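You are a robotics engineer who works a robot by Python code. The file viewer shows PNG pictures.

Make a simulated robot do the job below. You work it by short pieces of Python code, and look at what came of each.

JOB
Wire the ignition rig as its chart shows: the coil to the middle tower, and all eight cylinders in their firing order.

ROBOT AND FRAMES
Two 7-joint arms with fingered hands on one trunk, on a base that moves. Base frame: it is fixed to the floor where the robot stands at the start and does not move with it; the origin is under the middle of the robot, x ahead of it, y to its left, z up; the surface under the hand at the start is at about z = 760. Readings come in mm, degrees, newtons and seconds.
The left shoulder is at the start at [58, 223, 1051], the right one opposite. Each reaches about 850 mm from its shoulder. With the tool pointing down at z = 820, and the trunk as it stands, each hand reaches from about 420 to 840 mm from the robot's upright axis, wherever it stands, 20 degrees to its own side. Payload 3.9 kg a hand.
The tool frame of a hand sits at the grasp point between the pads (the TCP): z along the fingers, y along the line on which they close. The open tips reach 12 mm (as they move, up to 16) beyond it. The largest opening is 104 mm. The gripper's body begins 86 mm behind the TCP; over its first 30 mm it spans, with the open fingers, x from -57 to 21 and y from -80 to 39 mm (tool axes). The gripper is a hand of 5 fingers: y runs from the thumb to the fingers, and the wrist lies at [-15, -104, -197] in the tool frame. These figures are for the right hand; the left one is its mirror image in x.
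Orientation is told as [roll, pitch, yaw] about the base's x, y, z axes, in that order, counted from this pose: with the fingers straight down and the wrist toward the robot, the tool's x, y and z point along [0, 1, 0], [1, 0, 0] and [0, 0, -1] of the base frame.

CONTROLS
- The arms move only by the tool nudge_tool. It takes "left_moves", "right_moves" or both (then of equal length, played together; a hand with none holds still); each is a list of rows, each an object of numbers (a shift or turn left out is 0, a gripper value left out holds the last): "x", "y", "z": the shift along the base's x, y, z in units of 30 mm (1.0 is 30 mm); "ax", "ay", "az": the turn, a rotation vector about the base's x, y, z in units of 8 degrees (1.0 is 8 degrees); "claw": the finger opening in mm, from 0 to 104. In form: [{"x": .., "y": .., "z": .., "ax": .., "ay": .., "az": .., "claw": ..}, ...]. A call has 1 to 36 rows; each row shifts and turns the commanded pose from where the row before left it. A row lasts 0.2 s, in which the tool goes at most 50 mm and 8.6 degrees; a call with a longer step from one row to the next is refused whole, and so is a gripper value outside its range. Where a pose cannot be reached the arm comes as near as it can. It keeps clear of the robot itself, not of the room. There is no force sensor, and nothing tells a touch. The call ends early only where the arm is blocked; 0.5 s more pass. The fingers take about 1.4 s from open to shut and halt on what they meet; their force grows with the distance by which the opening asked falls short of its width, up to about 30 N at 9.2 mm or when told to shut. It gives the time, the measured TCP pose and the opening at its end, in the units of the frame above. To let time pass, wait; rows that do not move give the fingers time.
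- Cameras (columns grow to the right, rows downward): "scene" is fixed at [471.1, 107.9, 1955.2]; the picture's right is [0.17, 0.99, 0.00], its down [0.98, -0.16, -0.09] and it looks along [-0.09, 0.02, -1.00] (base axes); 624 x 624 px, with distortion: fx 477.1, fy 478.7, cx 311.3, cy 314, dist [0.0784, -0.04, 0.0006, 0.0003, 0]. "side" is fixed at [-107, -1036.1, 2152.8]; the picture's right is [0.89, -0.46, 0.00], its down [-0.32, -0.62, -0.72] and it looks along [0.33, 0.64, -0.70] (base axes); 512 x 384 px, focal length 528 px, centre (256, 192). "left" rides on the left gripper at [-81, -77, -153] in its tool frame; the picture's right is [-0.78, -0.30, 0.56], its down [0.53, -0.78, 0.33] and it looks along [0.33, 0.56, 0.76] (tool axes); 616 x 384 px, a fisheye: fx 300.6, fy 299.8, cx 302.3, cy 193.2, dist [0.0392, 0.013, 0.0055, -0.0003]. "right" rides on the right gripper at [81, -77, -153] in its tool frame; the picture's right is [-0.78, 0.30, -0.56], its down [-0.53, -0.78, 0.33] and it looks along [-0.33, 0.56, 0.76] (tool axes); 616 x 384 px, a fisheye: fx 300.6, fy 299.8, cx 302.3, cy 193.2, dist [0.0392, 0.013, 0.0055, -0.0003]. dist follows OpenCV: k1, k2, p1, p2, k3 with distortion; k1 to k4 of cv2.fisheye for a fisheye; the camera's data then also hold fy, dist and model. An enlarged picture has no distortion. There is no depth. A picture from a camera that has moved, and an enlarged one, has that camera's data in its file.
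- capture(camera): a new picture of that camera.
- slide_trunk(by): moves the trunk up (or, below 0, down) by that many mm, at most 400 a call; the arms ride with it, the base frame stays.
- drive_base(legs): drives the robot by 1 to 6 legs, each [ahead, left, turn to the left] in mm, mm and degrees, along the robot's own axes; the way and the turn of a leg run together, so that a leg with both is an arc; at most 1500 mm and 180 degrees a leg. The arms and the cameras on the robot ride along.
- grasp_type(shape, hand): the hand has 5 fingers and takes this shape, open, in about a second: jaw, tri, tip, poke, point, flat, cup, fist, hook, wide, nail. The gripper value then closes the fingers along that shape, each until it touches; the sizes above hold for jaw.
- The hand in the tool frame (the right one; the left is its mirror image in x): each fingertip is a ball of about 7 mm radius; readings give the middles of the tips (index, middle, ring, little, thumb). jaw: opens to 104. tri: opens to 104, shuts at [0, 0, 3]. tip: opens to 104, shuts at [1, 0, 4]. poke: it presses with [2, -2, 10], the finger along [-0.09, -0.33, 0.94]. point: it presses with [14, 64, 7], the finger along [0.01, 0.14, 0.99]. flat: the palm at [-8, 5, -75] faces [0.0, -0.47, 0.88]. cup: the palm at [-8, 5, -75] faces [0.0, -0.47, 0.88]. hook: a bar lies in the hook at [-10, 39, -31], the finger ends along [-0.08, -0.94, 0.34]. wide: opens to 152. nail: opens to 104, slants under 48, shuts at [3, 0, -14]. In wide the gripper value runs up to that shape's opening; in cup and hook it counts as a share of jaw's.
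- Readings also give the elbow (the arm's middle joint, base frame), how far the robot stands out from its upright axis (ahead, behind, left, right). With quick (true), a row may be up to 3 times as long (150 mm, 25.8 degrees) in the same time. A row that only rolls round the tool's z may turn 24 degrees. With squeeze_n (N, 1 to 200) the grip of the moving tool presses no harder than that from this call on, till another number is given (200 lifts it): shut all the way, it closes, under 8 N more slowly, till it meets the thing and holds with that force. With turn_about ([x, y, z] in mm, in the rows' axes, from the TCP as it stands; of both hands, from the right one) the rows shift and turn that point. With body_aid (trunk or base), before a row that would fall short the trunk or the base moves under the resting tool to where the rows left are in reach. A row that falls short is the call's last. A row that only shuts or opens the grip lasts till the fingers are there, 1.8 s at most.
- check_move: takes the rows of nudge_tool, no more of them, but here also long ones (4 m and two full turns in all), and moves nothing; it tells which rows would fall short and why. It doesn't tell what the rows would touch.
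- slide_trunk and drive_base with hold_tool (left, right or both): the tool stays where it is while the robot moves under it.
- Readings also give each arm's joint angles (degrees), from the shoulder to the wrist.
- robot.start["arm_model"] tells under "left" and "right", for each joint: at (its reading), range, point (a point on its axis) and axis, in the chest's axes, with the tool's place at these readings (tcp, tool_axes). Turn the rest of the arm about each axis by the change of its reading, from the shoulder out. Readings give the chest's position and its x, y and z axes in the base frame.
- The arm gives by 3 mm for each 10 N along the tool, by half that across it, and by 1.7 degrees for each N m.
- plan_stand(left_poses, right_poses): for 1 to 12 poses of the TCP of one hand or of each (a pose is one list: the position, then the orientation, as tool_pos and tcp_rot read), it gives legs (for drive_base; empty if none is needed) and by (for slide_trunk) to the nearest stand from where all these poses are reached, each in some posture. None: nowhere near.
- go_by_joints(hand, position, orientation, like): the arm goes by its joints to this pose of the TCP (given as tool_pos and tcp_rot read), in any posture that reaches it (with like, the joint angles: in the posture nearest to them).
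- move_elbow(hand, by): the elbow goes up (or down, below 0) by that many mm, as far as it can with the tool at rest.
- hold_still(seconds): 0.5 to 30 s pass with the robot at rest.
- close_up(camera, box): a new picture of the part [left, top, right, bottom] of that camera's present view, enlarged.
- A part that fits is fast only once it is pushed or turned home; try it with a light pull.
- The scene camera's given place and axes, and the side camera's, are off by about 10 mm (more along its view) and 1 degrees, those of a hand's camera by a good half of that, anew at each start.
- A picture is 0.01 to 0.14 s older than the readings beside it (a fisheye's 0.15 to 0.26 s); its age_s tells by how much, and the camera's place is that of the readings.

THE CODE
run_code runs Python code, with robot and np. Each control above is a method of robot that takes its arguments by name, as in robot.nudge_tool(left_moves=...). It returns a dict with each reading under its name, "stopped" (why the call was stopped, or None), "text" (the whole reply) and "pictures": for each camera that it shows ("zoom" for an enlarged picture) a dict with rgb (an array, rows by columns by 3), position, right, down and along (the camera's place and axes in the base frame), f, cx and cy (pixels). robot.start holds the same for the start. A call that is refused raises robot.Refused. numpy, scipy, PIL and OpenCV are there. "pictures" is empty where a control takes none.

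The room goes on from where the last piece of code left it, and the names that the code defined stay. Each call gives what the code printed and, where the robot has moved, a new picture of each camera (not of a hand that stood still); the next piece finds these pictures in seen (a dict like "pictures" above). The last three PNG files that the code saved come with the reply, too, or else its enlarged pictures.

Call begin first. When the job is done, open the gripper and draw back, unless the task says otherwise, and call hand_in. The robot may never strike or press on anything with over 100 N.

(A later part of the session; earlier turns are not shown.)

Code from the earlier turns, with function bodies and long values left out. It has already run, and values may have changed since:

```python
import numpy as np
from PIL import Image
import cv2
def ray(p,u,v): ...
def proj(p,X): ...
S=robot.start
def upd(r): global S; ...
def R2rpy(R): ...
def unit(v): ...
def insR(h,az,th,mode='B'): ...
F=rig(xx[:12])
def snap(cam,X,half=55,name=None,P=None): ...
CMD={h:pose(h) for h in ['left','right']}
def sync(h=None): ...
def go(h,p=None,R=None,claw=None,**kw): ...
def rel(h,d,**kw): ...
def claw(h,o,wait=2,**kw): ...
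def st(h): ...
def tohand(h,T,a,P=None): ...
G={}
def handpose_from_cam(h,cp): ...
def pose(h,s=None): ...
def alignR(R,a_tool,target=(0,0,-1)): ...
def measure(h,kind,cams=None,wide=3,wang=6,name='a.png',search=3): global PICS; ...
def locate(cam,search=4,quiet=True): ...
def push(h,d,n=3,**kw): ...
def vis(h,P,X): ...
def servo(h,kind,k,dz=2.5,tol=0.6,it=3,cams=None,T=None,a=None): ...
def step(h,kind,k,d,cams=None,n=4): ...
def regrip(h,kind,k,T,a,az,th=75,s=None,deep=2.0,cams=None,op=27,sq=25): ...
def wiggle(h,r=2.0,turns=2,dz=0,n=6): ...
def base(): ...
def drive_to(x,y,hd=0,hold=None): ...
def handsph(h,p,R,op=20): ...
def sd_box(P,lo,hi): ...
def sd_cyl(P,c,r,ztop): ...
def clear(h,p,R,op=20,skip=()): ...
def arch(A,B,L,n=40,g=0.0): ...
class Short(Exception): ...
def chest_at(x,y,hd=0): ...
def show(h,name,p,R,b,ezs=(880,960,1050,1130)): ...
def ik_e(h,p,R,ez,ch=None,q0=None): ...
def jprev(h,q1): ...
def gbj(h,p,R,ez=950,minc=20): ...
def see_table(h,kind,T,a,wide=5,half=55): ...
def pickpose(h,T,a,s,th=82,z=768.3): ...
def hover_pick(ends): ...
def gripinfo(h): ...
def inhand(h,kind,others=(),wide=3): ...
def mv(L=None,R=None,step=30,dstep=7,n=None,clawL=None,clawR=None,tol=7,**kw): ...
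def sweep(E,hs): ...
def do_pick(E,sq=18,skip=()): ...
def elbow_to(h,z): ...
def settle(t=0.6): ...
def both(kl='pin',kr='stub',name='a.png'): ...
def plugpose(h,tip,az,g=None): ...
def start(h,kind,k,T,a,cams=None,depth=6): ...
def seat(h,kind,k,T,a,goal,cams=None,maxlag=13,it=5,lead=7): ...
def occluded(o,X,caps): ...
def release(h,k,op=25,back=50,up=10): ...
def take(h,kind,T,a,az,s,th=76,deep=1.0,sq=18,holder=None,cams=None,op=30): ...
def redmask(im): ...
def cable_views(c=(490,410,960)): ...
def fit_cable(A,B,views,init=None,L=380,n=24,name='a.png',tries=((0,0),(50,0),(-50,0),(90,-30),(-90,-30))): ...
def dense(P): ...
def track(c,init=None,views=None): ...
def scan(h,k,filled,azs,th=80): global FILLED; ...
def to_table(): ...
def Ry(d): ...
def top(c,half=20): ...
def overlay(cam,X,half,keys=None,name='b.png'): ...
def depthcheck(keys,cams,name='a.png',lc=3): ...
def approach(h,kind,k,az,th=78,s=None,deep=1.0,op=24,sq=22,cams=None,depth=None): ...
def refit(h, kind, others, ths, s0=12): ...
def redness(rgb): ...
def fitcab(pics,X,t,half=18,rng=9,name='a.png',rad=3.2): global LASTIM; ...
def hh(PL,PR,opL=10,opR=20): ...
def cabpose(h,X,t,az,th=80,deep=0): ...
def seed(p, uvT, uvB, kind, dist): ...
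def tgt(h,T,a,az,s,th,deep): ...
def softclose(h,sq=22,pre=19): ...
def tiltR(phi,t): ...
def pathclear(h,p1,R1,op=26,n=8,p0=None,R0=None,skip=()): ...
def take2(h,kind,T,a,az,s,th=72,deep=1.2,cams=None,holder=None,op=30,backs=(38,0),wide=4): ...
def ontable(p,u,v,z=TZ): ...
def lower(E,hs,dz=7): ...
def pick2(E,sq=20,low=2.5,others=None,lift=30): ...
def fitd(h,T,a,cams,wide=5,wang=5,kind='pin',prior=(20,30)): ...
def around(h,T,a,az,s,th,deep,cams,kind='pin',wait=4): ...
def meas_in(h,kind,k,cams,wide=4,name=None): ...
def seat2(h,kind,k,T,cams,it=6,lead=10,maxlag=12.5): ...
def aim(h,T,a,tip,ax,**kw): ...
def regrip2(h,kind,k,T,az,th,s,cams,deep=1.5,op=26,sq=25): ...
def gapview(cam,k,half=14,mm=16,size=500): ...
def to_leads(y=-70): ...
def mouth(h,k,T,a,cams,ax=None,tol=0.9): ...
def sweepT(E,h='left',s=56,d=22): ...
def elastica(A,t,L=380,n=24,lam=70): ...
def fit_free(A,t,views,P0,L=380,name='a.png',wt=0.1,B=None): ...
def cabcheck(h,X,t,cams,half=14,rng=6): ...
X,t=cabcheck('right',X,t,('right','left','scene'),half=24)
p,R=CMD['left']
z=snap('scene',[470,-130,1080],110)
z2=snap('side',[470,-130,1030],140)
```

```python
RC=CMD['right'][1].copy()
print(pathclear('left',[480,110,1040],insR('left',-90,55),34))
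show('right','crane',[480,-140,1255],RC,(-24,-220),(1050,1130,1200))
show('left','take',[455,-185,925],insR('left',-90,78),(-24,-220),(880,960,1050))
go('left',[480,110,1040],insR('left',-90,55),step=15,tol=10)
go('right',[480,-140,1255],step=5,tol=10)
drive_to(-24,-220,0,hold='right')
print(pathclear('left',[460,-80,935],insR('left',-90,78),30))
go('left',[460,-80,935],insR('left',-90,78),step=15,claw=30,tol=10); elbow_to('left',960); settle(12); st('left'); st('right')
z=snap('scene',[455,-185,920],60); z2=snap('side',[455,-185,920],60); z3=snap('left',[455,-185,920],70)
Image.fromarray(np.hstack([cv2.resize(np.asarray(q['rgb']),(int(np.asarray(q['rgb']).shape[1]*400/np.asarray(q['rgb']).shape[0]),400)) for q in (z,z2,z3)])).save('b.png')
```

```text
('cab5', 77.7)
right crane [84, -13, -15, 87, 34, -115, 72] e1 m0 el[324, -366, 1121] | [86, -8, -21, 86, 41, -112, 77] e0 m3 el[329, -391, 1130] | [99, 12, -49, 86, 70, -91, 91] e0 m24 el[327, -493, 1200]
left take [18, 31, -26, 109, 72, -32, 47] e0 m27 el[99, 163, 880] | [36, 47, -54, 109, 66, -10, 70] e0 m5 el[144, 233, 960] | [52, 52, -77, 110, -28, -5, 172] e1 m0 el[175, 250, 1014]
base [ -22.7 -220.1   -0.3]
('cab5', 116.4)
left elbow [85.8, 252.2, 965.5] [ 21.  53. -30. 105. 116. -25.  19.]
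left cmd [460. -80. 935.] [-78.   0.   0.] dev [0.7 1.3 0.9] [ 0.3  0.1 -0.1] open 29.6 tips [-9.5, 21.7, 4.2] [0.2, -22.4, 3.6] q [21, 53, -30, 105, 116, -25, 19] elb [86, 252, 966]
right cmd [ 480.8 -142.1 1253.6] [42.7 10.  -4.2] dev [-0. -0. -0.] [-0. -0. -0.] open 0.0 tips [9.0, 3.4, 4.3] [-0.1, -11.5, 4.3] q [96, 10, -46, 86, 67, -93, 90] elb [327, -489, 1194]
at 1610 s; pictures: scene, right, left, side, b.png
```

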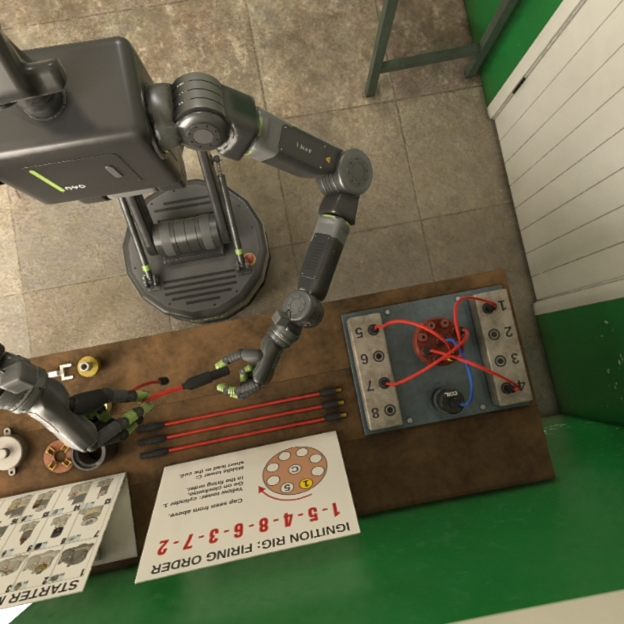

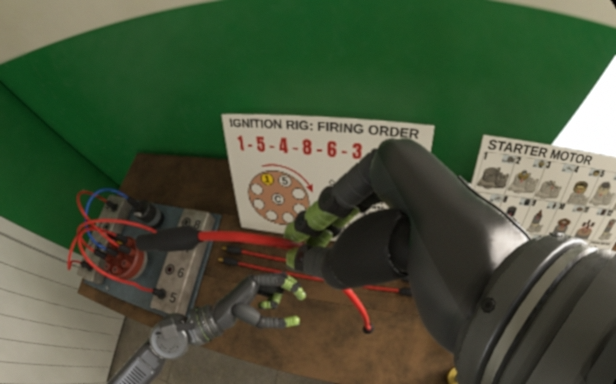

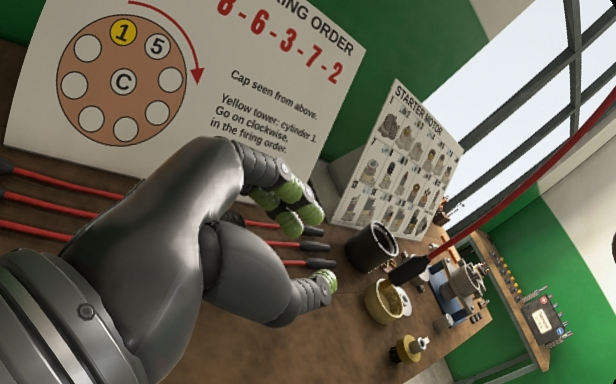

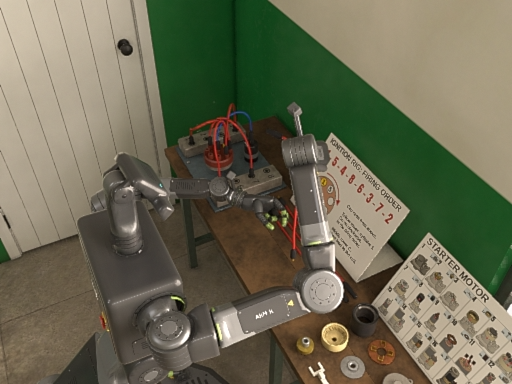

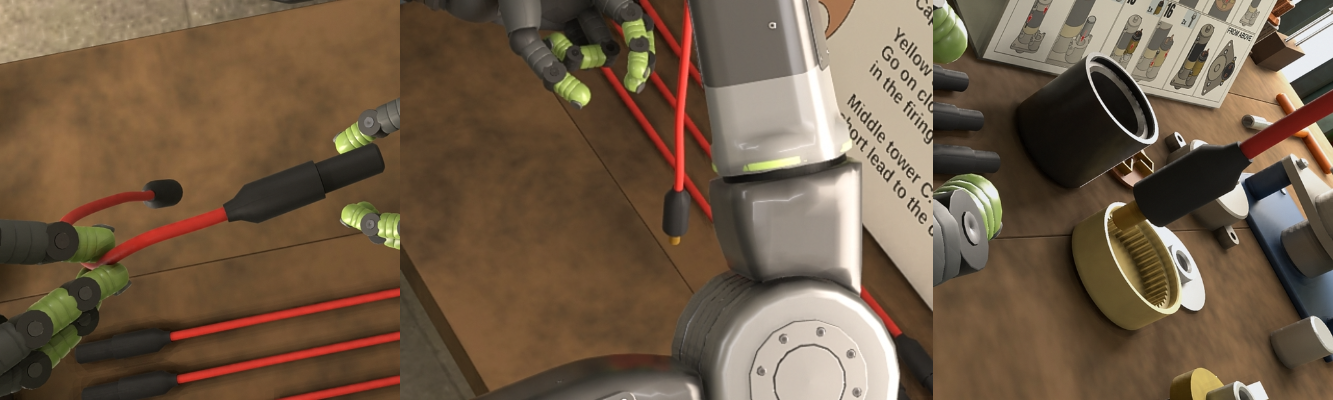

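```python
def tri2(obs):
    A=np.zeros((3,3)); b=np.zeros(3)
    for p,u,v in obs:
        o,d=ray(p,u,v); d=unit(d); M=np.eye(3)-np.outer(d,d); A+=M; b+=M@o
    return np.linalg.solve(A,b)
h2=np.asarray(z2['rgb']).shape[0]/400; h3=np.asarray(z3['rgb']).shape[0]/400; h1=np.asarray(z['rgb']).shape[0]/400
T=tri2([(z2,(675-400)*h2,243*h2),(z3,(1115-933)*h3,221*h3)]); B=tri2([(z2,(679-400)*h2,190*h2),(z3,(1243-933)*h3,150*h3),(z,152*h1,194*h1)])
print(T,B,np.linalg.norm(T-B))
T,a=fitd('left',B+[0,0,-55],np.array([0,0,-1.]),['left','side','scene'],wide=7,wang=8); Image.fromarray(LASTIM).save('a.png')
scan('left','t2',[],[70,75,80,85,90,95,100],th=80)
```

```text
[ 447.8 -205.1  903. ] [ 447.2 -203.5  959.2] 56.220284655665054
tip [ 446.3 -203.   903.4] axis [-0.002, 0.013, -1.0] n [(133, 154), (55, 165), (147, 167)] med 0.11 inl 0.78
left t2 [] 70:t1 1/cab1 8 | 75:t1 2/cab7 8 | 80:t7 1/cab7 7 | 85:t7 0/cab7 6 | 90:t7 -1/cab1 0 | 95:t7 -3/cab1 -8 | 100:t7 -4/cab1 -15
at 1610 s; pictures: a.png
```

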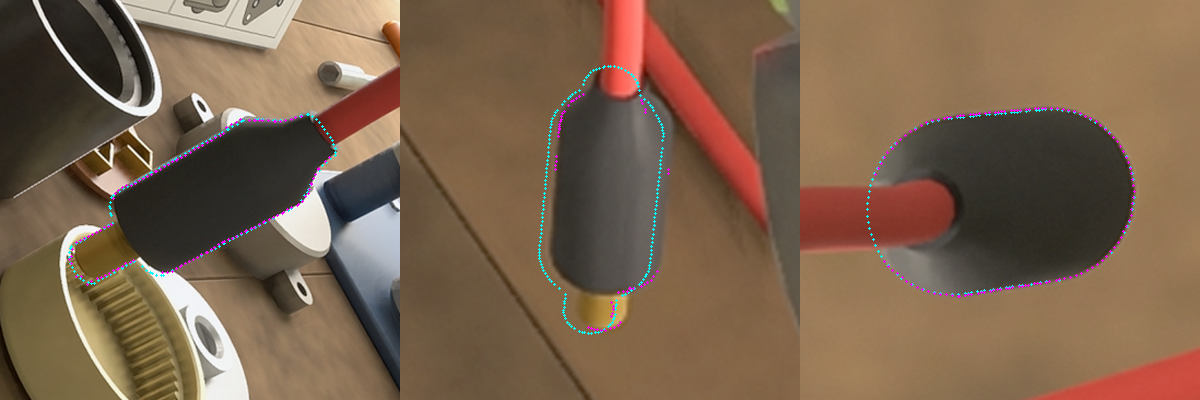

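```python
T,a=around('left',T,a,-90,33,80,0.5,['left','scene','right'],wait=5); st('left')
```

```text
tip [ 445.9 -205.6  894.5] axis [-0.006, 0.02, -1.0] n [(58, 114), (128, 166), (0, 0)] med 0.09 inl 0.99
tip [ 446.2 -203.3  903.5] axis [-0.005, 0.009, -1.0] n [(125, 131), (133, 166), (0, 0)] med 0.05 inl 0.96
s=23.6 out=-3.6 side=-1.3 theta=79
tip [ 446.6 -204.2  903. ] axis [-0.005, 0.008, -1.0] n [(125, 131)] med 0.03 inl 0.98
  mono s=24.0 out=-2.8 side=-0.9 theta=79
left cmd [ 449.  -202.3  928.1] [-78.9   0.3   0. ] dev [-0.4 -1.3 -0.4] [-0.1 -0.3 -0.1] open 29.6 tips [-9.5, 21.7, 4.2] [0.2, -22.4, 3.6] q [28, 41, -45, 110, 66, -16, 64] elb [128, 203, 929]
at 1620 s; pictures: scene, left, side, a.png
```

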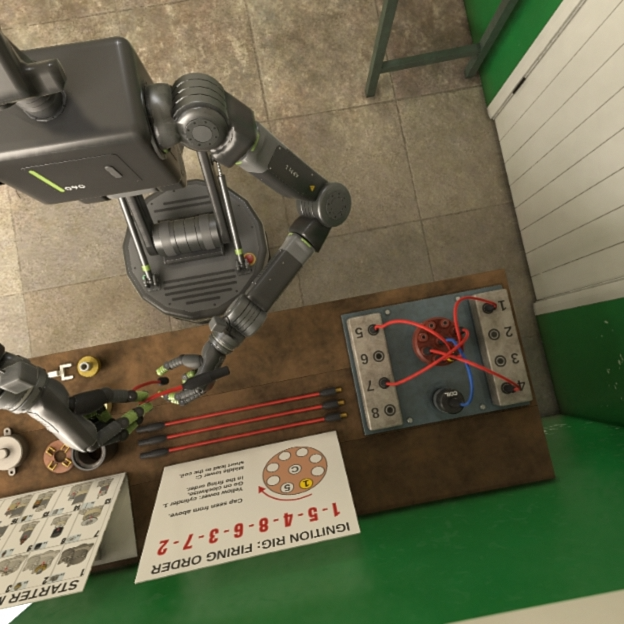

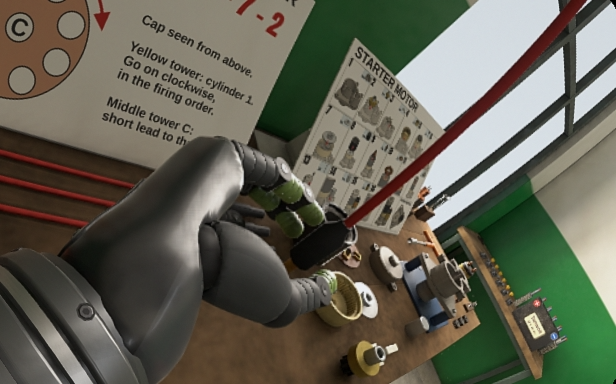

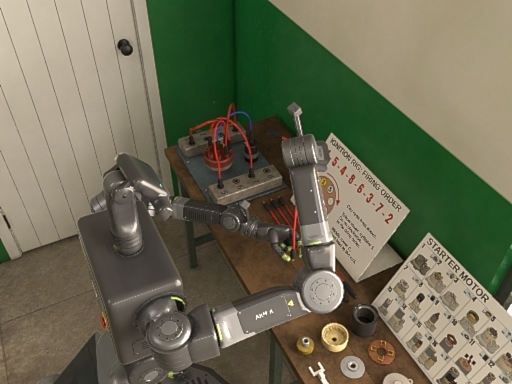

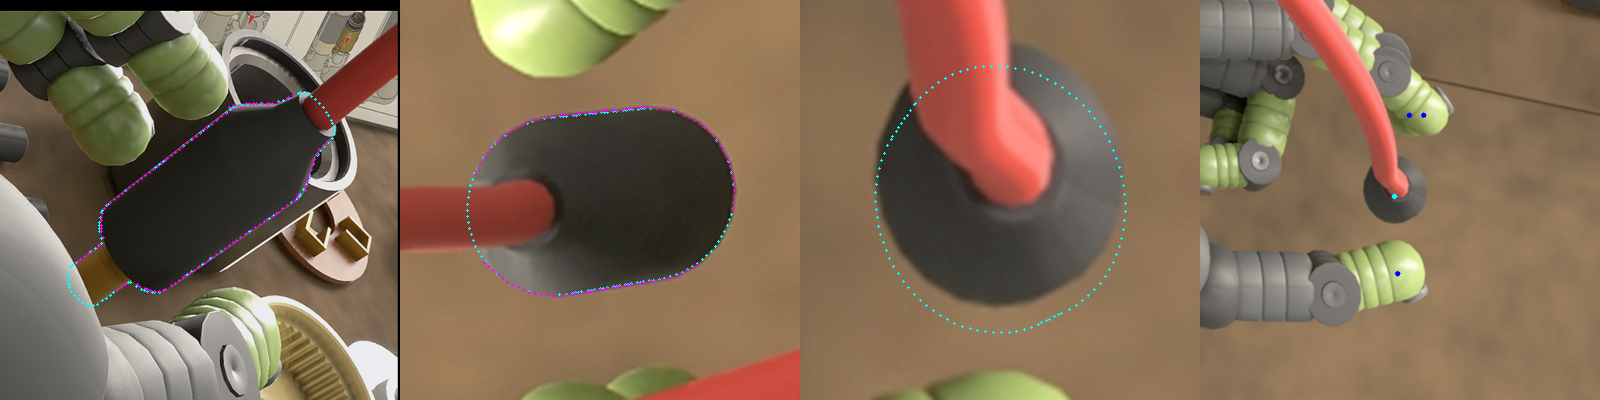

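```python
def trim(h,T,a,az,s,th,deep,cams,kind='pin',wait=2):
    e=tgt(h,T,a,az,s,th,deep)[0]-pose(h)[0]; print('trim',e); rel(h,e*0.95,n=4); settle(wait)
    T,a=fitd(h,T,a,cams,wide=3,wang=3,kind=kind); G[h]=tohand(h,T,a); print(gripinfo(h)); im=LASTIM
    o='left' if h=='right' else 'right'; z=snap(o,T-a*s,25); im2=np.clip(255*(np.asarray(z['rgb'])/255.)**0.7,0,255).astype(np.uint8).copy(); P=pose(h)
    for q in np.array(S[h+'_fingertips'],float)[[0,1,4]]:
        u=proj(z,P[0]+P[1]@q)[0]; cv2.circle(im2,(int(u[0]),int(u[1])),4,(0,0,255),-1)
    u=proj(z,T-a*s)[0]; cv2.circle(im2,(int(u[0]),int(u[1])),4,(0,255,255),-1)
    Image.fromarray(np.hstack([im,cv2.resize(im2,(400,400))])).save('a.png'); return T,a
T,a=trim('left',T,a,-90,33,80,0.5,['left','scene'])
```

```text
trim [-1.2  3.1  9.3]
tip [ 446.  -204.9  897.3] axis [-0.006, 0.017, -1.0] n [(59, 97), (126, 166)] med 0.08 inl 0.98
s=40.2 out=1.4 side=0.6 theta=80
at 1623 s; pictures: scene, left, side, a.png
```

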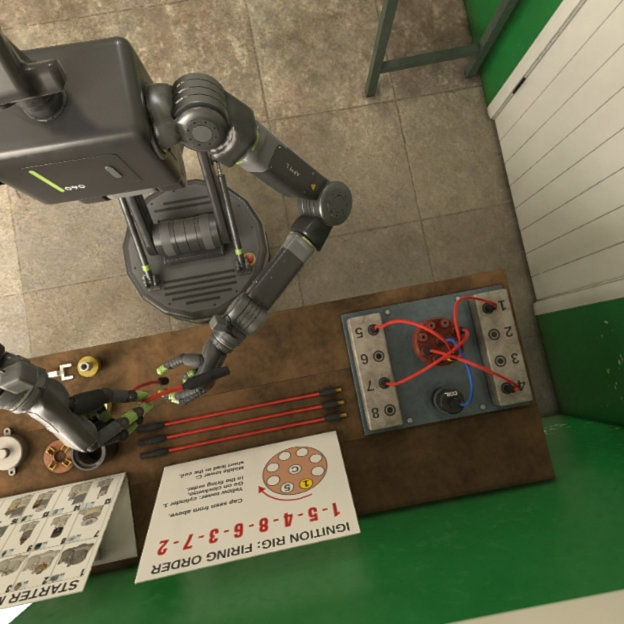

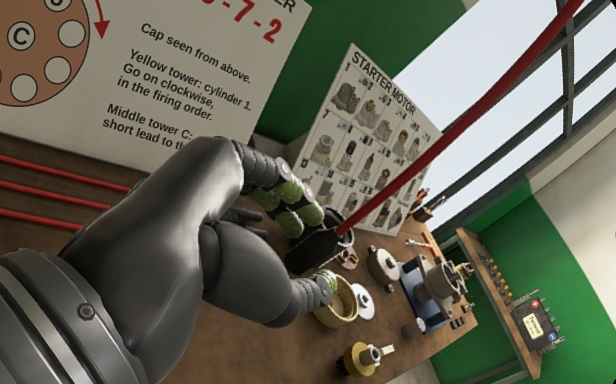

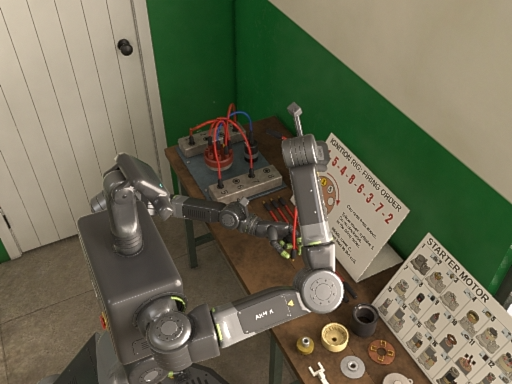

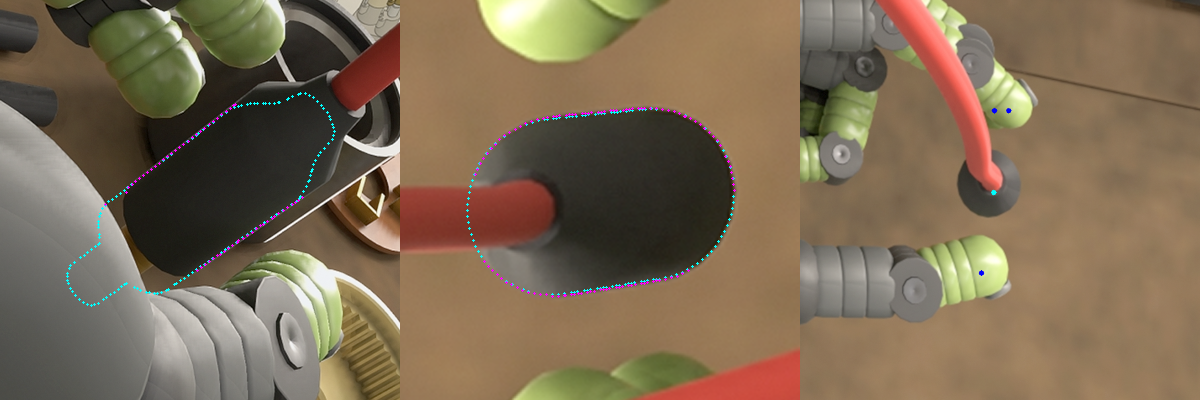

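```python
T=np.array([446.3,-203.4,903.4]); a=np.array([0,0.01,-1.]); G['left']=tohand('left',T,a); print(gripinfo('left'))
softclose('left',sq=22)
# ease the crane down and toward the pin, shift both away from the dark background
mv(L=(CMD['left'][0]+[20,60,60],None),R=(CMD['right'][0]+[0,60,0],None),step=8,tol=10); settle(1)
inhand('left','pin',['scene']); im=LASTIM; inhand('left','pin'); Image.fromarray(im).save('a.png'); st('left'); st('right')
```

```text
s=34.1 out=-0.4 side=0.7 theta=80
left opening 15.4 [-9.1, 14.5, 4.4] [-1.4, -13.8, 3.0]
left opening 13.5 [-9.1, 14.0, 4.2] [-0.6, -12.7, 3.2]
left opening 12.2 [-9.1, 14.0, 4.2] [-0.8, -12.1, 2.7]
  in hand left [28.6 -0.8 13.8] [0.938, 0.02, 0.347] s=30.4 out=-0.3 side=-0.4 theta=70
  in hand left [28.7 -0.7 14. ] [0.937, 0.021, 0.348] s=30.5 out=-0.3 side=-0.3 theta=70
left cmd [ 467.8 -139.4  996.9] [-78.9   0.3   0. ] dev [-2.3 -1.4  0.9] [-0.   0.1 -0.1] open 12.0 tips [-9.1, 14.0, 4.2] [-0.8, -12.1, 2.7] q [35, 52, -42, 112, 86, -20, 57] elb [131, 248, 989]
right cmd [ 480.8  -82.1 1253.6] [42.7 10.  -4.2] dev [-1.3 -0.4 -0.8] [ 0.   0.1 -0. ] open 0.0 tips [9.0, 3.4, 4.3] [-0.1, -11.5, 4.3] q [100, 3, -51, 80, 66, -89, 93] elb [328, -447, 1212]
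at 1633 s; pictures: scene, right, left, side, a.png
```

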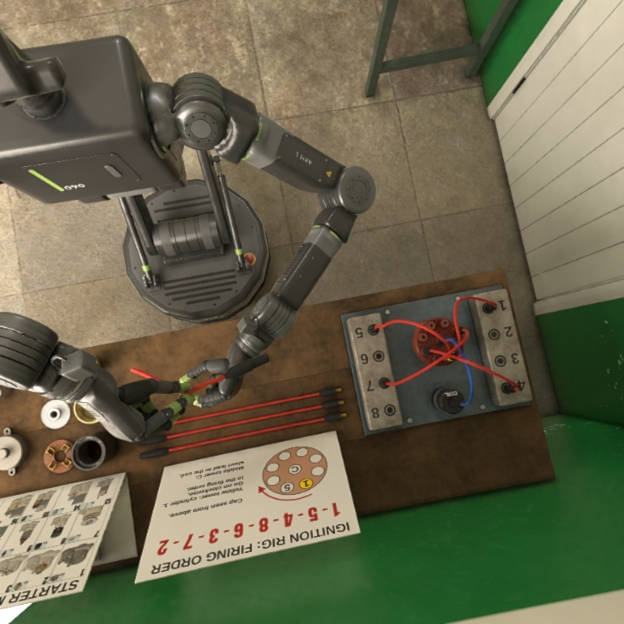

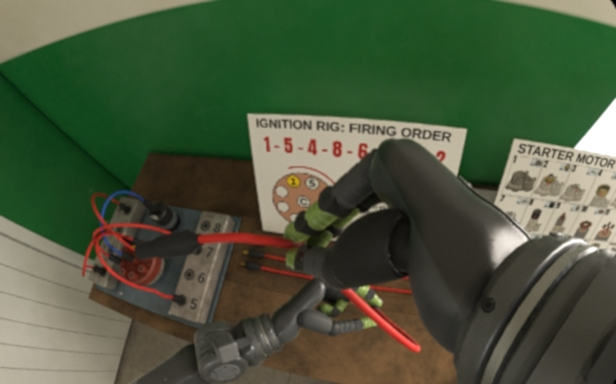

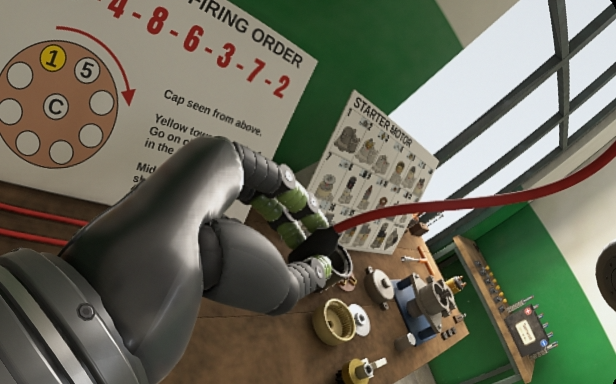

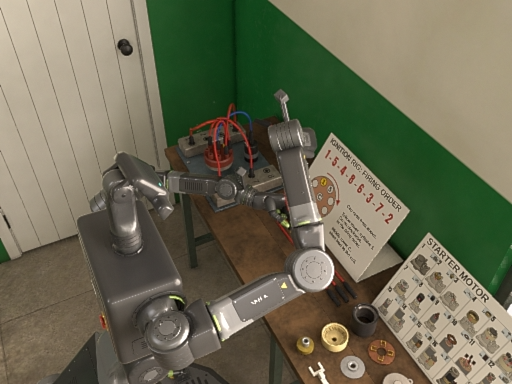

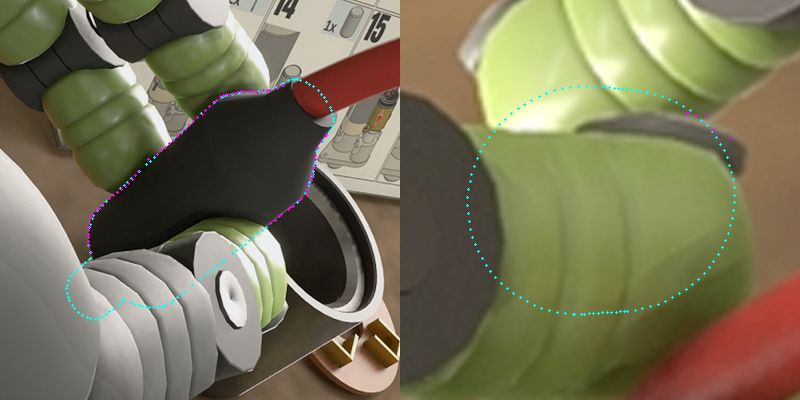

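```python
pL=CMD['left'][0]; pR=pL+[30,80,282]
show('right','crane',pR,RC,tuple(base()),(1130,1200,1260))
go('right',pR,step=8,tol=10); st('right')
r=upd(robot.slide_trunk(by=112)); sync(); st('left'); st('right'); print(S['trunk travel left (down, up)'],S['stands out'])
for by in (380,420,460):
    show('left','t2 %d'%by,F['t2']+[0,0,18],insR('left',-98,78),(-10,by),(900,980,1050))
    show('right','crane %d'%by,F['t2']+[30,80,300],RC,(-10,by),(1100,1180,1250))
inhand('left','pin'); Image.fromarray(LASTIM).save('a.png')
```

```text
right crane [91, -23, -15, 68, 25, -106, 70] e1 m0 el[304, -313, 1167] | [97, -10, -36, 68, 50, -96, 83] e0 m13 el[323, -378, 1200] | [109, 1, -60, 68, 74, -81, 91] e0 m24 el[316, -433, 1260]
right cmd [ 497.8  -59.4 1278.9] [42.7 10.  -4.2] dev [ 0.4 -0.   0.1] [ 0.   0.1 -0. ] open 0.0 tips [9.0, 3.4, 4.3] [-0.1, -11.5, 4.3] q [106, -2, -53, 67, 68, -86, 89] elb [319, -419, 1242]
left cmd [ 466.4 -140.2 1109.1] [-79.1   0.2  -0.1] dev [-0. -0. -0.] [-0. -0. -0.] open 12.0 tips [-9.1, 14.0, 4.2] [-0.8, -12.1, 2.7] q [26, 44, -30, 109, 85, -29, 51] elb [120, 218, 1061]
right cmd [ 498.2  -59.3 1390.7] [42.7 10.1 -4.2] dev [-0. -0. -0.] [-0. -0. -0.] open 0.0 tips [9.0, 3.4, 4.3] [-0.1, -11.5, 4.3] q [95, -11, -34, 65, 48, -96, 80] elb [307, -372, 1317]
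[-386.0, 6.0] [566.0, 304.0, 524.0, 285.0]
left t2 380 [17, 3, 8, 67, 82, -68, -10] e0 m26 el[119, 619, 966] | [19, 17, -17, 67, 106, -52, -11] e0 m40 el[121, 694, 980] | [35, 35, -63, 67, 163, -34, -37] e0 m1 el[170, 777, 1050]
right crane 380 [52, -23, -18, 85, 11, -94, 57] e0 m0 el[249, 290, 1101] | [72, 4, -55, 85, 47, -76, 89] e0 m27 el[318, 150, 1180] | [85, 10, -75, 85, 60, -63, 99] e0 m33 el[328, 117, 1250]
left t2 420 [17, 1, 2, 68, 82, -62, -9] e0 m24 el[116, 648, 964] | [20, 16, -23, 68, 108, -45, -10] e0 m39 el[126, 727, 980] | [36, 32, -65, 68, 164, -29, -38] e0 m0 el[179, 800, 1044]
right crane 420 [54, -9, -27, 90, 26, -93, 66] e0 m14 el[276, 255, 1100] | [71, 11, -56, 90, 51, -75, 88] e0 m34 el[314, 151, 1180] | [85, 17, -75, 90, 62, -62, 97] e0 m40 el[321, 120, 1250]
left t2 460 [17, -1, -3, 68, 82, -57, -8] e0 m22 el[116, 677, 964] | [21, 14, -29, 68, 108, -40, -10] e0 m35 el[134, 754, 980] | [37, 28, -67, 68, 164, -25, -39] e0 m0 el[188, 819, 1038]
right crane 460 [55, -1, -28, 94, 34, -93, 68] e0 m22 el[282, 249, 1100] | [71, 17, -55, 94, 54, -75, 87] e0 m40 el[307, 155, 1180] | [85, 23, -74, 94, 65, -61, 95] e0 m46 el[310, 124, 1250]
  in hand left [28.8 -0.6 14.4] [0.938, 0.015, 0.345] s=30.8 out=0.2 side=-0.1 theta=70
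at 1637 s; pictures: scene, right, left, side, a.png
```

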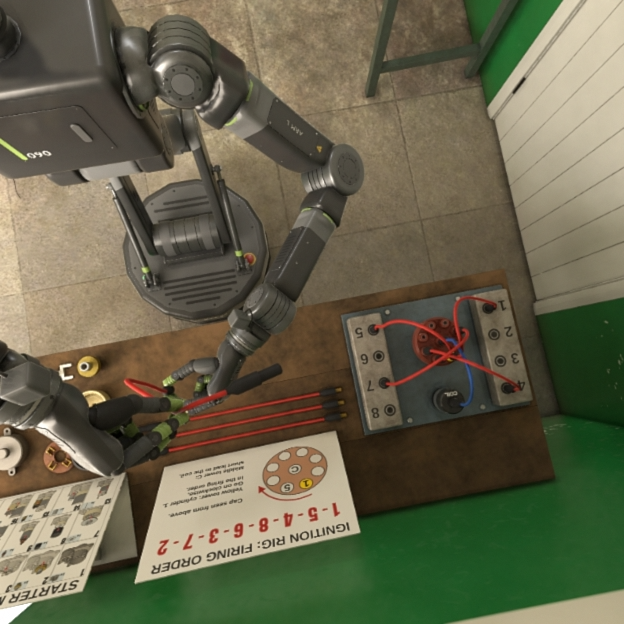

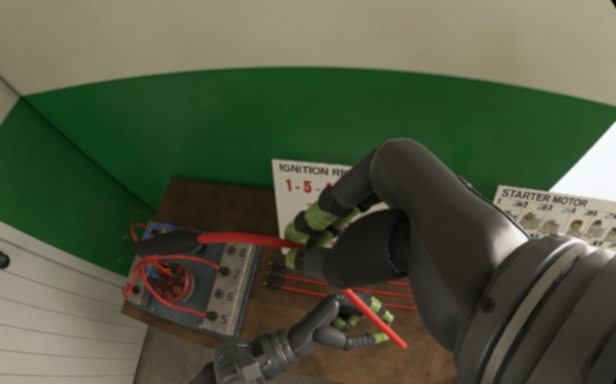

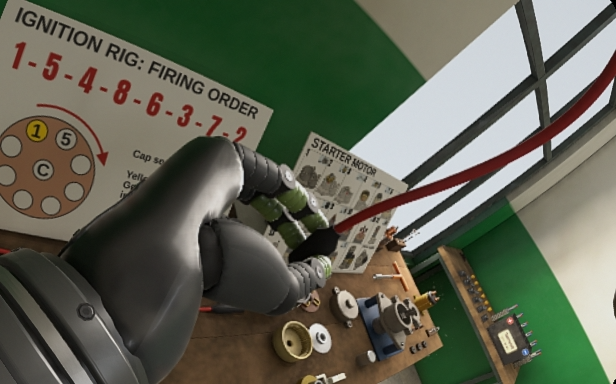

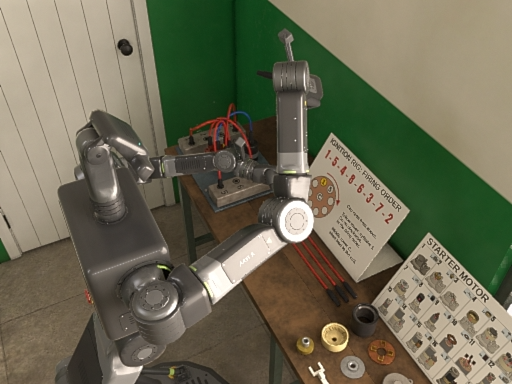

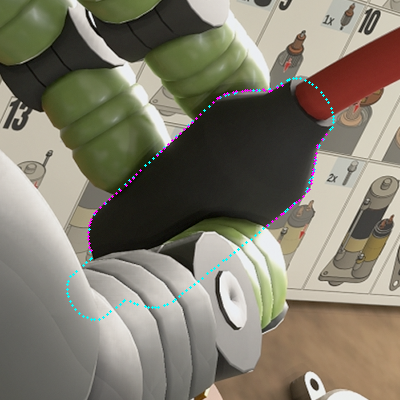

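```python
print(pathclear('left',CMD['left'][0]+[10,660,0],CMD['left'][1],12,n=30))
drive_to(-15,440,0)
st('left'); st('right'); print(S['stands out'])
z=snap('scene',[480,480,950],150); Image.fromarray(np.asarray(z['rgb'])).save('a.png')
```

```text
('cab5', 37.0)
base [-18.8 411.8   0.6]
left cmd [ 466.   508.2 1109.3] [-79.1   0.2   1.1] dev [-0. -0. -0.] [-0. -0. -0.] open 11.2 tips [-9.3, 12.4, 3.8] [-0.3, -13.1, 3.2] q [26, 44, -30, 109, 86, -30, 51] elb [110, 860, 1061]
right cmd [ 496.6  587.8 1392.2] [42.7 10.2 -3. ] dev [-0. -0. -0.] [-0. -0. -0.] open 0.0 tips [9.0, 3.4, 4.3] [-0.1, -11.5, 4.3] q [95, -11, -34, 64, 48, -96, 80] elb [309, 270, 1311]
[566.0, 304.0, 525.0, 285.0]
at 1671 s; pictures: scene, right, left, side, a.png
```

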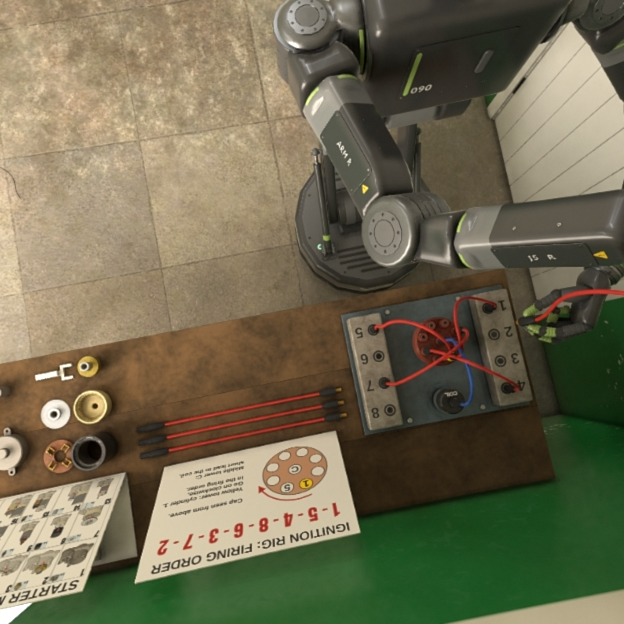

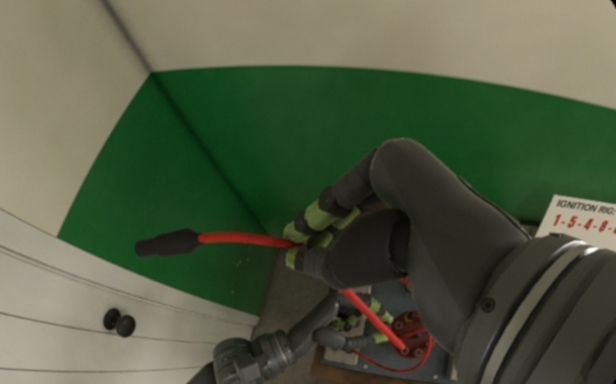

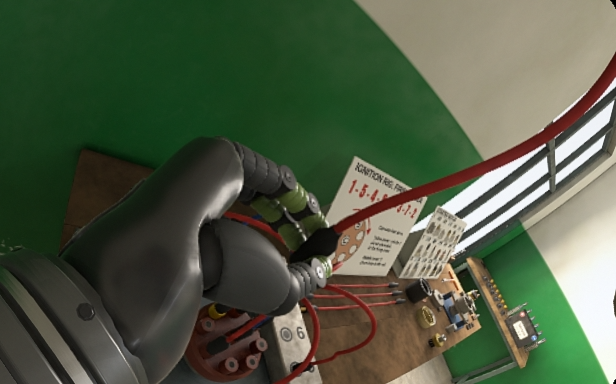

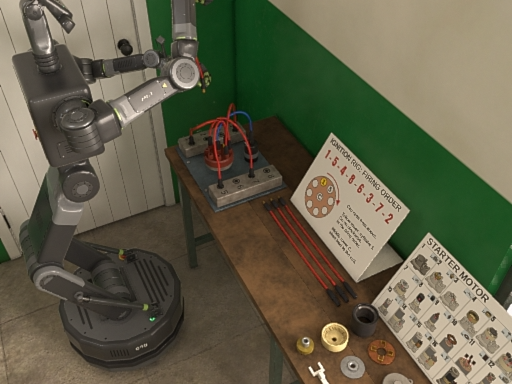

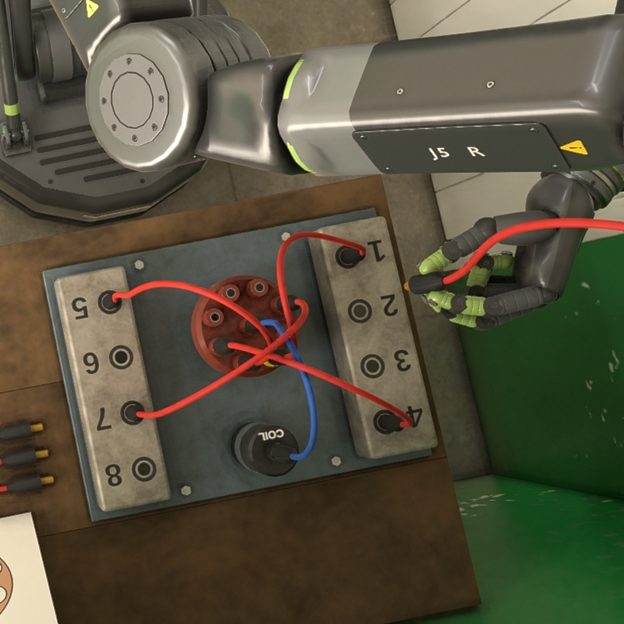

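```python
pp,RR=plugpose('left',F['t2']+[0,0,8],-100); print(pp,R2rpy(RR),clear('left',pp,RR,12,skip=('t2',)))
W1=pp+[8,62,190]; W2=pp+[8,55,40]; W3=pp+[3,20,12]
print(pathclear('left',W1,RR,12),pathclear('left',W2,RR,12,p0=W1,R0=RR),pathclear('left',W3,RR,12,p0=W2,R0=RR,skip=('t2',)),pathclear('left',pp,RR,12,p0=W3,R0=RR,skip=('t2',)))
for az in (-106,-102,-98,-94):
    for dz in (8,-15):
        p_,R_=plugpose('left',F['t2']+[0,0,dz],az); print(az,dz,clear('left',p_,R_,12,skip=('t2',)))
```

```text
[492.8 455.7 910.5] [-69.8   0.8 -10. ] [('t7', 2.9), ('t1', 4.9), ('cab7', 8.7), ('cab1', 9.5)]
('cab4', 92.0) ('cab4', 45.1) ('t7', 18.0) ('t7', 2.9)
-106 8 [('t7', 4.0), ('t1', 4.2), ('cab1', 8.7), ('cab7', 10.0)]
-106 -15 [('t1', 2.1), ('t7', 4.0), ('cab1', 14.3), ('cap', 18.2)]
-102 8 [('t7', 3.4), ('t1', 4.6), ('cab7', 9.2), ('cab1', 9.2)]
-102 -15 [('t1', 2.6), ('t7', 3.3), ('cab1', 14.7), ('cap', 18.2)]
-98 8 [('t7', 2.5), ('t1', 5.2), ('cab7', 8.3), ('cab1', 9.9)]
-98 -15 [('t7', 2.5), ('t1', 3.3), ('cab1', 15.2), ('cab7', 16.6)]
-94 8 [('t7', 1.7), ('t1', 5.8), ('cab7', 7.5), ('cab1', 10.6)]
-94 -15 [('t7', 1.7), ('t1', 4.0), ('cab1', 14.3), ('cab7', 15.0)]
at 1671 s; pictures: none, as the robot has not moved
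```

```python
OFF=np.array([30,82,284.])
def duo(p,R=None,off=None,**kw):
    return mv(L=(p,R),R=(np.array(p)+(OFF if off is None else off),RC),**{'step':10,'dstep':3,'tol':10,**kw})
pp,RR=plugpose('left',F['t2']+[0,0,8],-102)
duo(pp+[8,62,195],RR)
r=upd(robot.slide_trunk(by=-100)); sync(); st('left'); st('right')
duo(pp+[10,52,35],RR); settle(1); st('left'); st('right')
CL=['left','right','scene','side']
T,a=measure('left','pin',CL,wide=4,wang=6); print(T-F['t2'],gripinfo('left'))
```

```text
left cmd [ 500.9  517.6 1105.5] [-69.8   0.8 -12. ] dev [ 30.8  81.9 284.9] [0.  0.1 0.2] open 11.2 tips [-9.3, 12.4, 3.8] [-0.3, -13.1, 3.2] q [40, 39, -32, 91, 101, -50, 30] elb [166, 839, 1083]
right cmd [ 530.9  599.6 1389.5] [42.9 10.  -4.1] dev [ 28.8  83.  282.9] [-0.2  0.  -0.1] open 0.0 tips [9.0, 3.4, 4.3] [-0.1, -11.5, 4.3] q [101, -10, -44, 53, 57, -85, 79] elb [306, 264, 1348]
["left joints allow a turn about the tool's z of: [100.0, -130.0]", "right joints allow a turn about the tool's z of: [20.0, -100.0]"]
Traceback (most recent call last):
  File "code223", line 5, in <module>
    duo(pp+[8,62,195],RR)
    ~~~^^^^^^^^^^^^^^^^^^
  File "code223", line 3, in duo
    return mv(L=(p,R),R=(np.array(p)+(OFF if off is None else off),RC),**{'step':10,'dstep':3,'tol':10,**kw})
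  File "code62", line 22, in mv
    print([l for l in r['text'].split('\n') if not l.startswith(('left_','right_','chest','time','trunk','robot x','stands'))]); raise Short(str(bad))
                                                                                                                                 ^^^^^^^^^^^^^^^^^^^^^
Short: [('left', array([ 30.8,  81.9, 284.9]), array([0. , 0.1, 0.2])), ('right', array([ 28.8,  83. , 282.9]), array([-0.2,  0. , -0.1]))]
at 1674 s; pictures: scene, right, left, side
```

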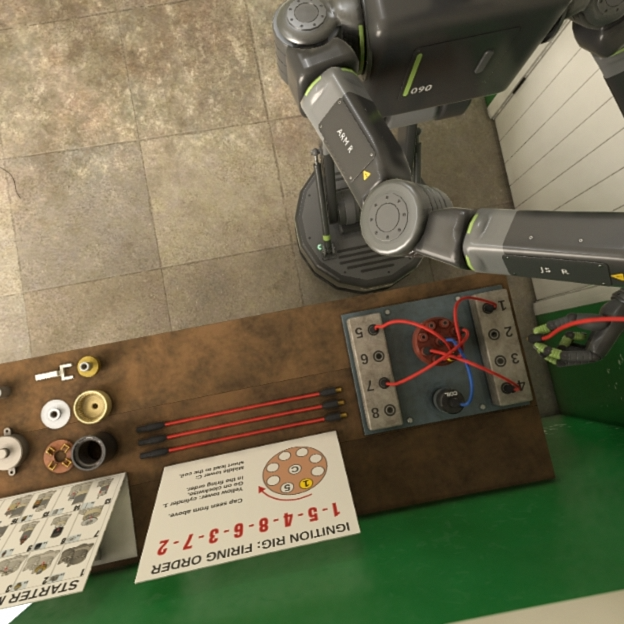

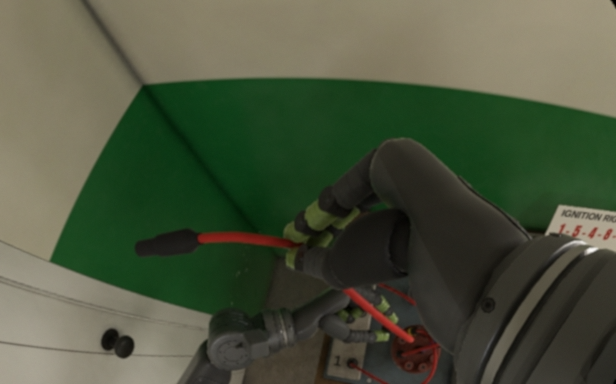

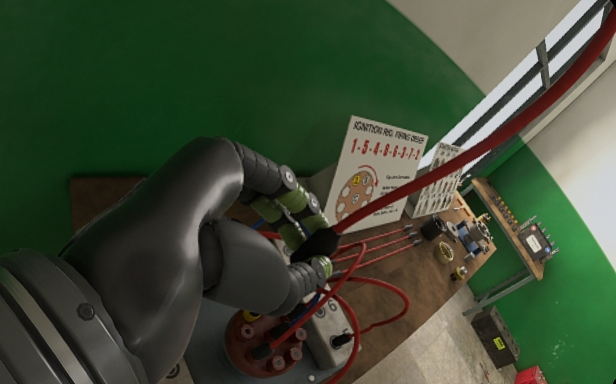

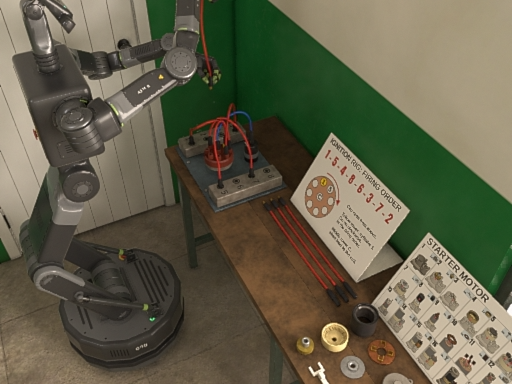

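```python
import types
OFF=np.zeros(3); CRANE=np.array([30,82,284.])
def duo(p,R=None,off=None,**kw):
    return mv(L=(p,R),R=(np.array(p)+(CRANE if off is None else off),RC),**{'step':10,'dstep':3,'tol':10,**kw})
st('left'); st('right')
r=upd(robot.slide_trunk(by=-100)); sync(); st('left'); st('right')
duo(pp+[10,52,35],RR); settle(1); st('left'); st('right')
CL=['left','right','scene','side']
T,a=measure('left','pin',CL,wide=4,wang=6); print(T-F['t2'],gripinfo('left'))
```

```text
left cmd [ 500.9  517.6 1105.5] [-69.8   0.8 -12. ] dev [ 0.8 -0.1  0.9] [0.  0.1 0.2] open 11.2 tips [-9.3, 12.4, 3.8] [-0.3, -13.1, 3.2] q [40, 39, -32, 91, 101, -50, 30] elb [166, 839, 1083]
right cmd [ 530.9  599.6 1389.5] [42.9 10.  -4.1] dev [-1.2  1.  -1.1] [-0.2  0.  -0.1] open 0.0 tips [9.0, 3.4, 4.3] [-0.1, -11.5, 4.3] q [101, -10, -44, 53, 57, -85, 79] elb [306, 264, 1348]
left cmd [ 501.3  519.6 1007.6] [-69.8   0.9 -11.8] dev [-0. -0. -0.] [-0. -0. -0.] open 11.2 tips [-9.3, 12.4, 3.8] [-0.3, -13.1, 3.2] q [37, 34, -22, 94, 93, -58, 32] elb [171, 814, 956]
right cmd [ 528.6  600.3 1291.1] [42.8  9.9 -4.3] dev [-0. -0. -0.] [-0. -0. -0.] open 0.0 tips [9.0, 3.4, 4.3] [-0.1, -11.5, 4.3] q [97, -17, -26, 57, 38, -95, 74] elb [313, 305, 1215]
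left cmd [502.9 507.6 945.5] [-69.8   0.8 -12. ] dev [ 0.4 -1.4 -2.6] [ 0.1 -0.2 -0.4] open 11.3 tips [-8.2, 12.8, 4.1] [-0.3, -13.1, 3.2] q [33, 30, -22, 89, 93, -55, 23] elb [159, 795, 928]
right cmd [ 532.9  589.6 1229.5] [42.9 10.  -4.1] dev [-0.5  0.8 -2.7] [ 0.2  0.  -0.1] open 0.0 tips [9.0, 3.4, 4.3] [-0.1, -11.5, 4.3] q [90, -8, -39, 68, 48, -89, 81] elb [329, 257, 1174]
tip [501.6 500.8 911. ] axis [-0.048, 0.007, -0.999] n [(61, 84), (37, 144), (107, 152), (70, 123)] med 0.14 inl 0.77
  in hand [28.6 -1.5 16.9] [0.936, -0.038, 0.35] hand-cmd [ 1.7 -1.4 -1.8]
[10.5 48.4 40.6] s=31.4 out=2.5 side=0.7 theta=70
at 1679 s; pictures: scene, right, left, side, a.png
```

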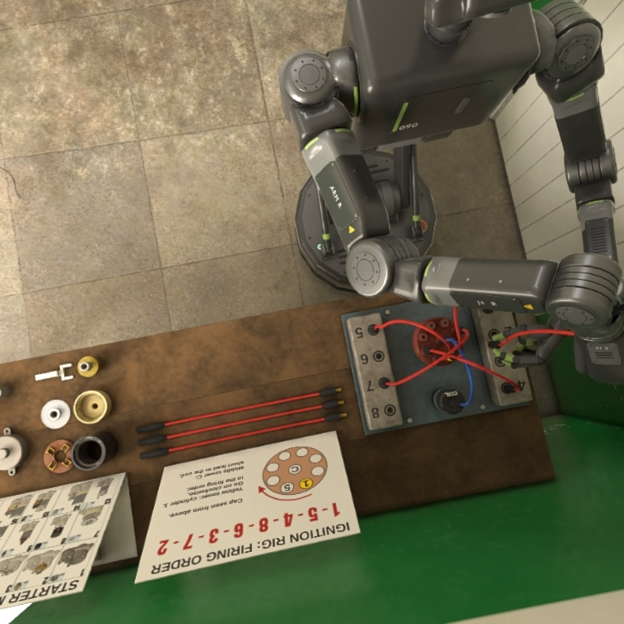

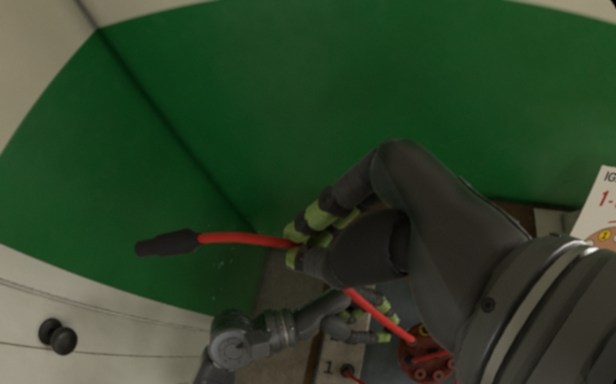

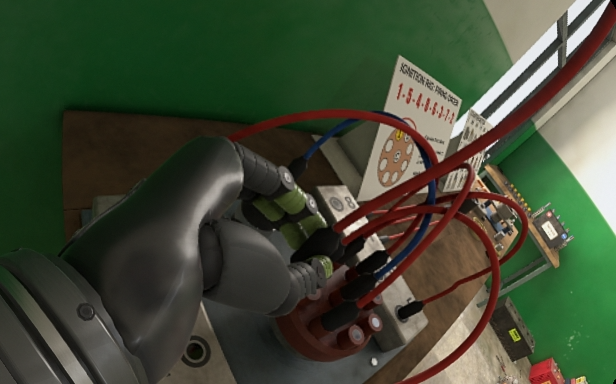

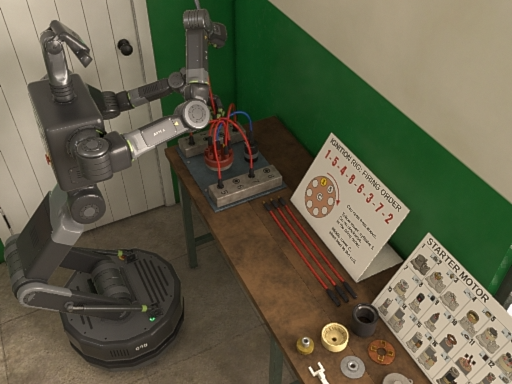

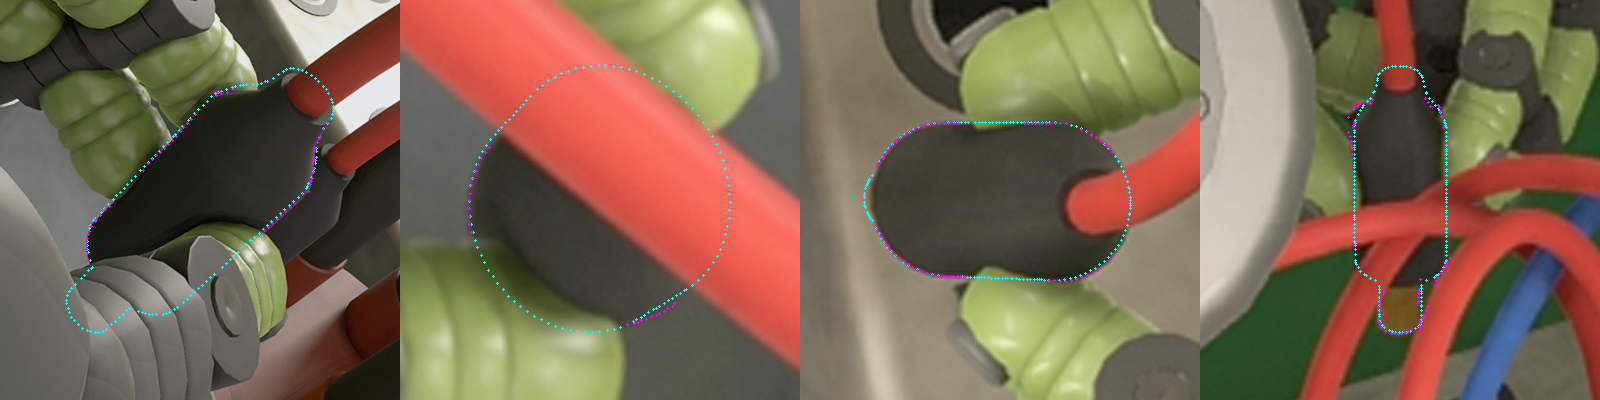

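```python
CL=['left','scene','side']
T,a=measure('left','pin',CL,wide=3,wang=5,name=None); im0=LASTIM; print(T-F['t2'],gripinfo('left'))
def duocorrect(T,a,tip,rot=True,**kw):
    p,R=CMD['left']; Rd=alignR(np.eye(3),a) if rot else np.eye(3); return duo(np.array(tip)+Rd@(p-T),Rd@R,**{'step':4,'dstep':2,**kw})
duocorrect(T,a,F['t2']+[4,22,12]); settle(0.5)
T,a=measure('left','pin',CL,wide=3,wang=5,name=None); print(T-F['t2'],gripinfo('left'))
Image.fromarray(np.vstack([im0,LASTIM])).save('a.png')
```

```text
tip [501.9 501.3 910.3] axis [-0.034, 0.018, -0.999] n [(74, 82), (101, 153), (70, 119)] med 0.16 inl 0.62
  in hand [29.5 -1.3 16.6] [0.941, -0.026, 0.337] hand-cmd [ 1.7 -1.4 -1.8]
[10.8 49.  39.8] s=32.1 out=2.3 side=0.5 theta=70
tip [494.1 473.9 883.1] axis [-0.005, -0.022, -1.0] n [(68, 80), (101, 153), (19, 121)] med 0.07 inl 0.8
  in hand [29.  -0.9 17.7] [0.935, -0.02, 0.354] hand-cmd [ 0.9 -0.6 -1.2]
[ 3.  21.5 12.7] s=32.1 out=3.0 side=0.7 theta=69
at 1682 s; pictures: scene, right, left, side, a.png
```

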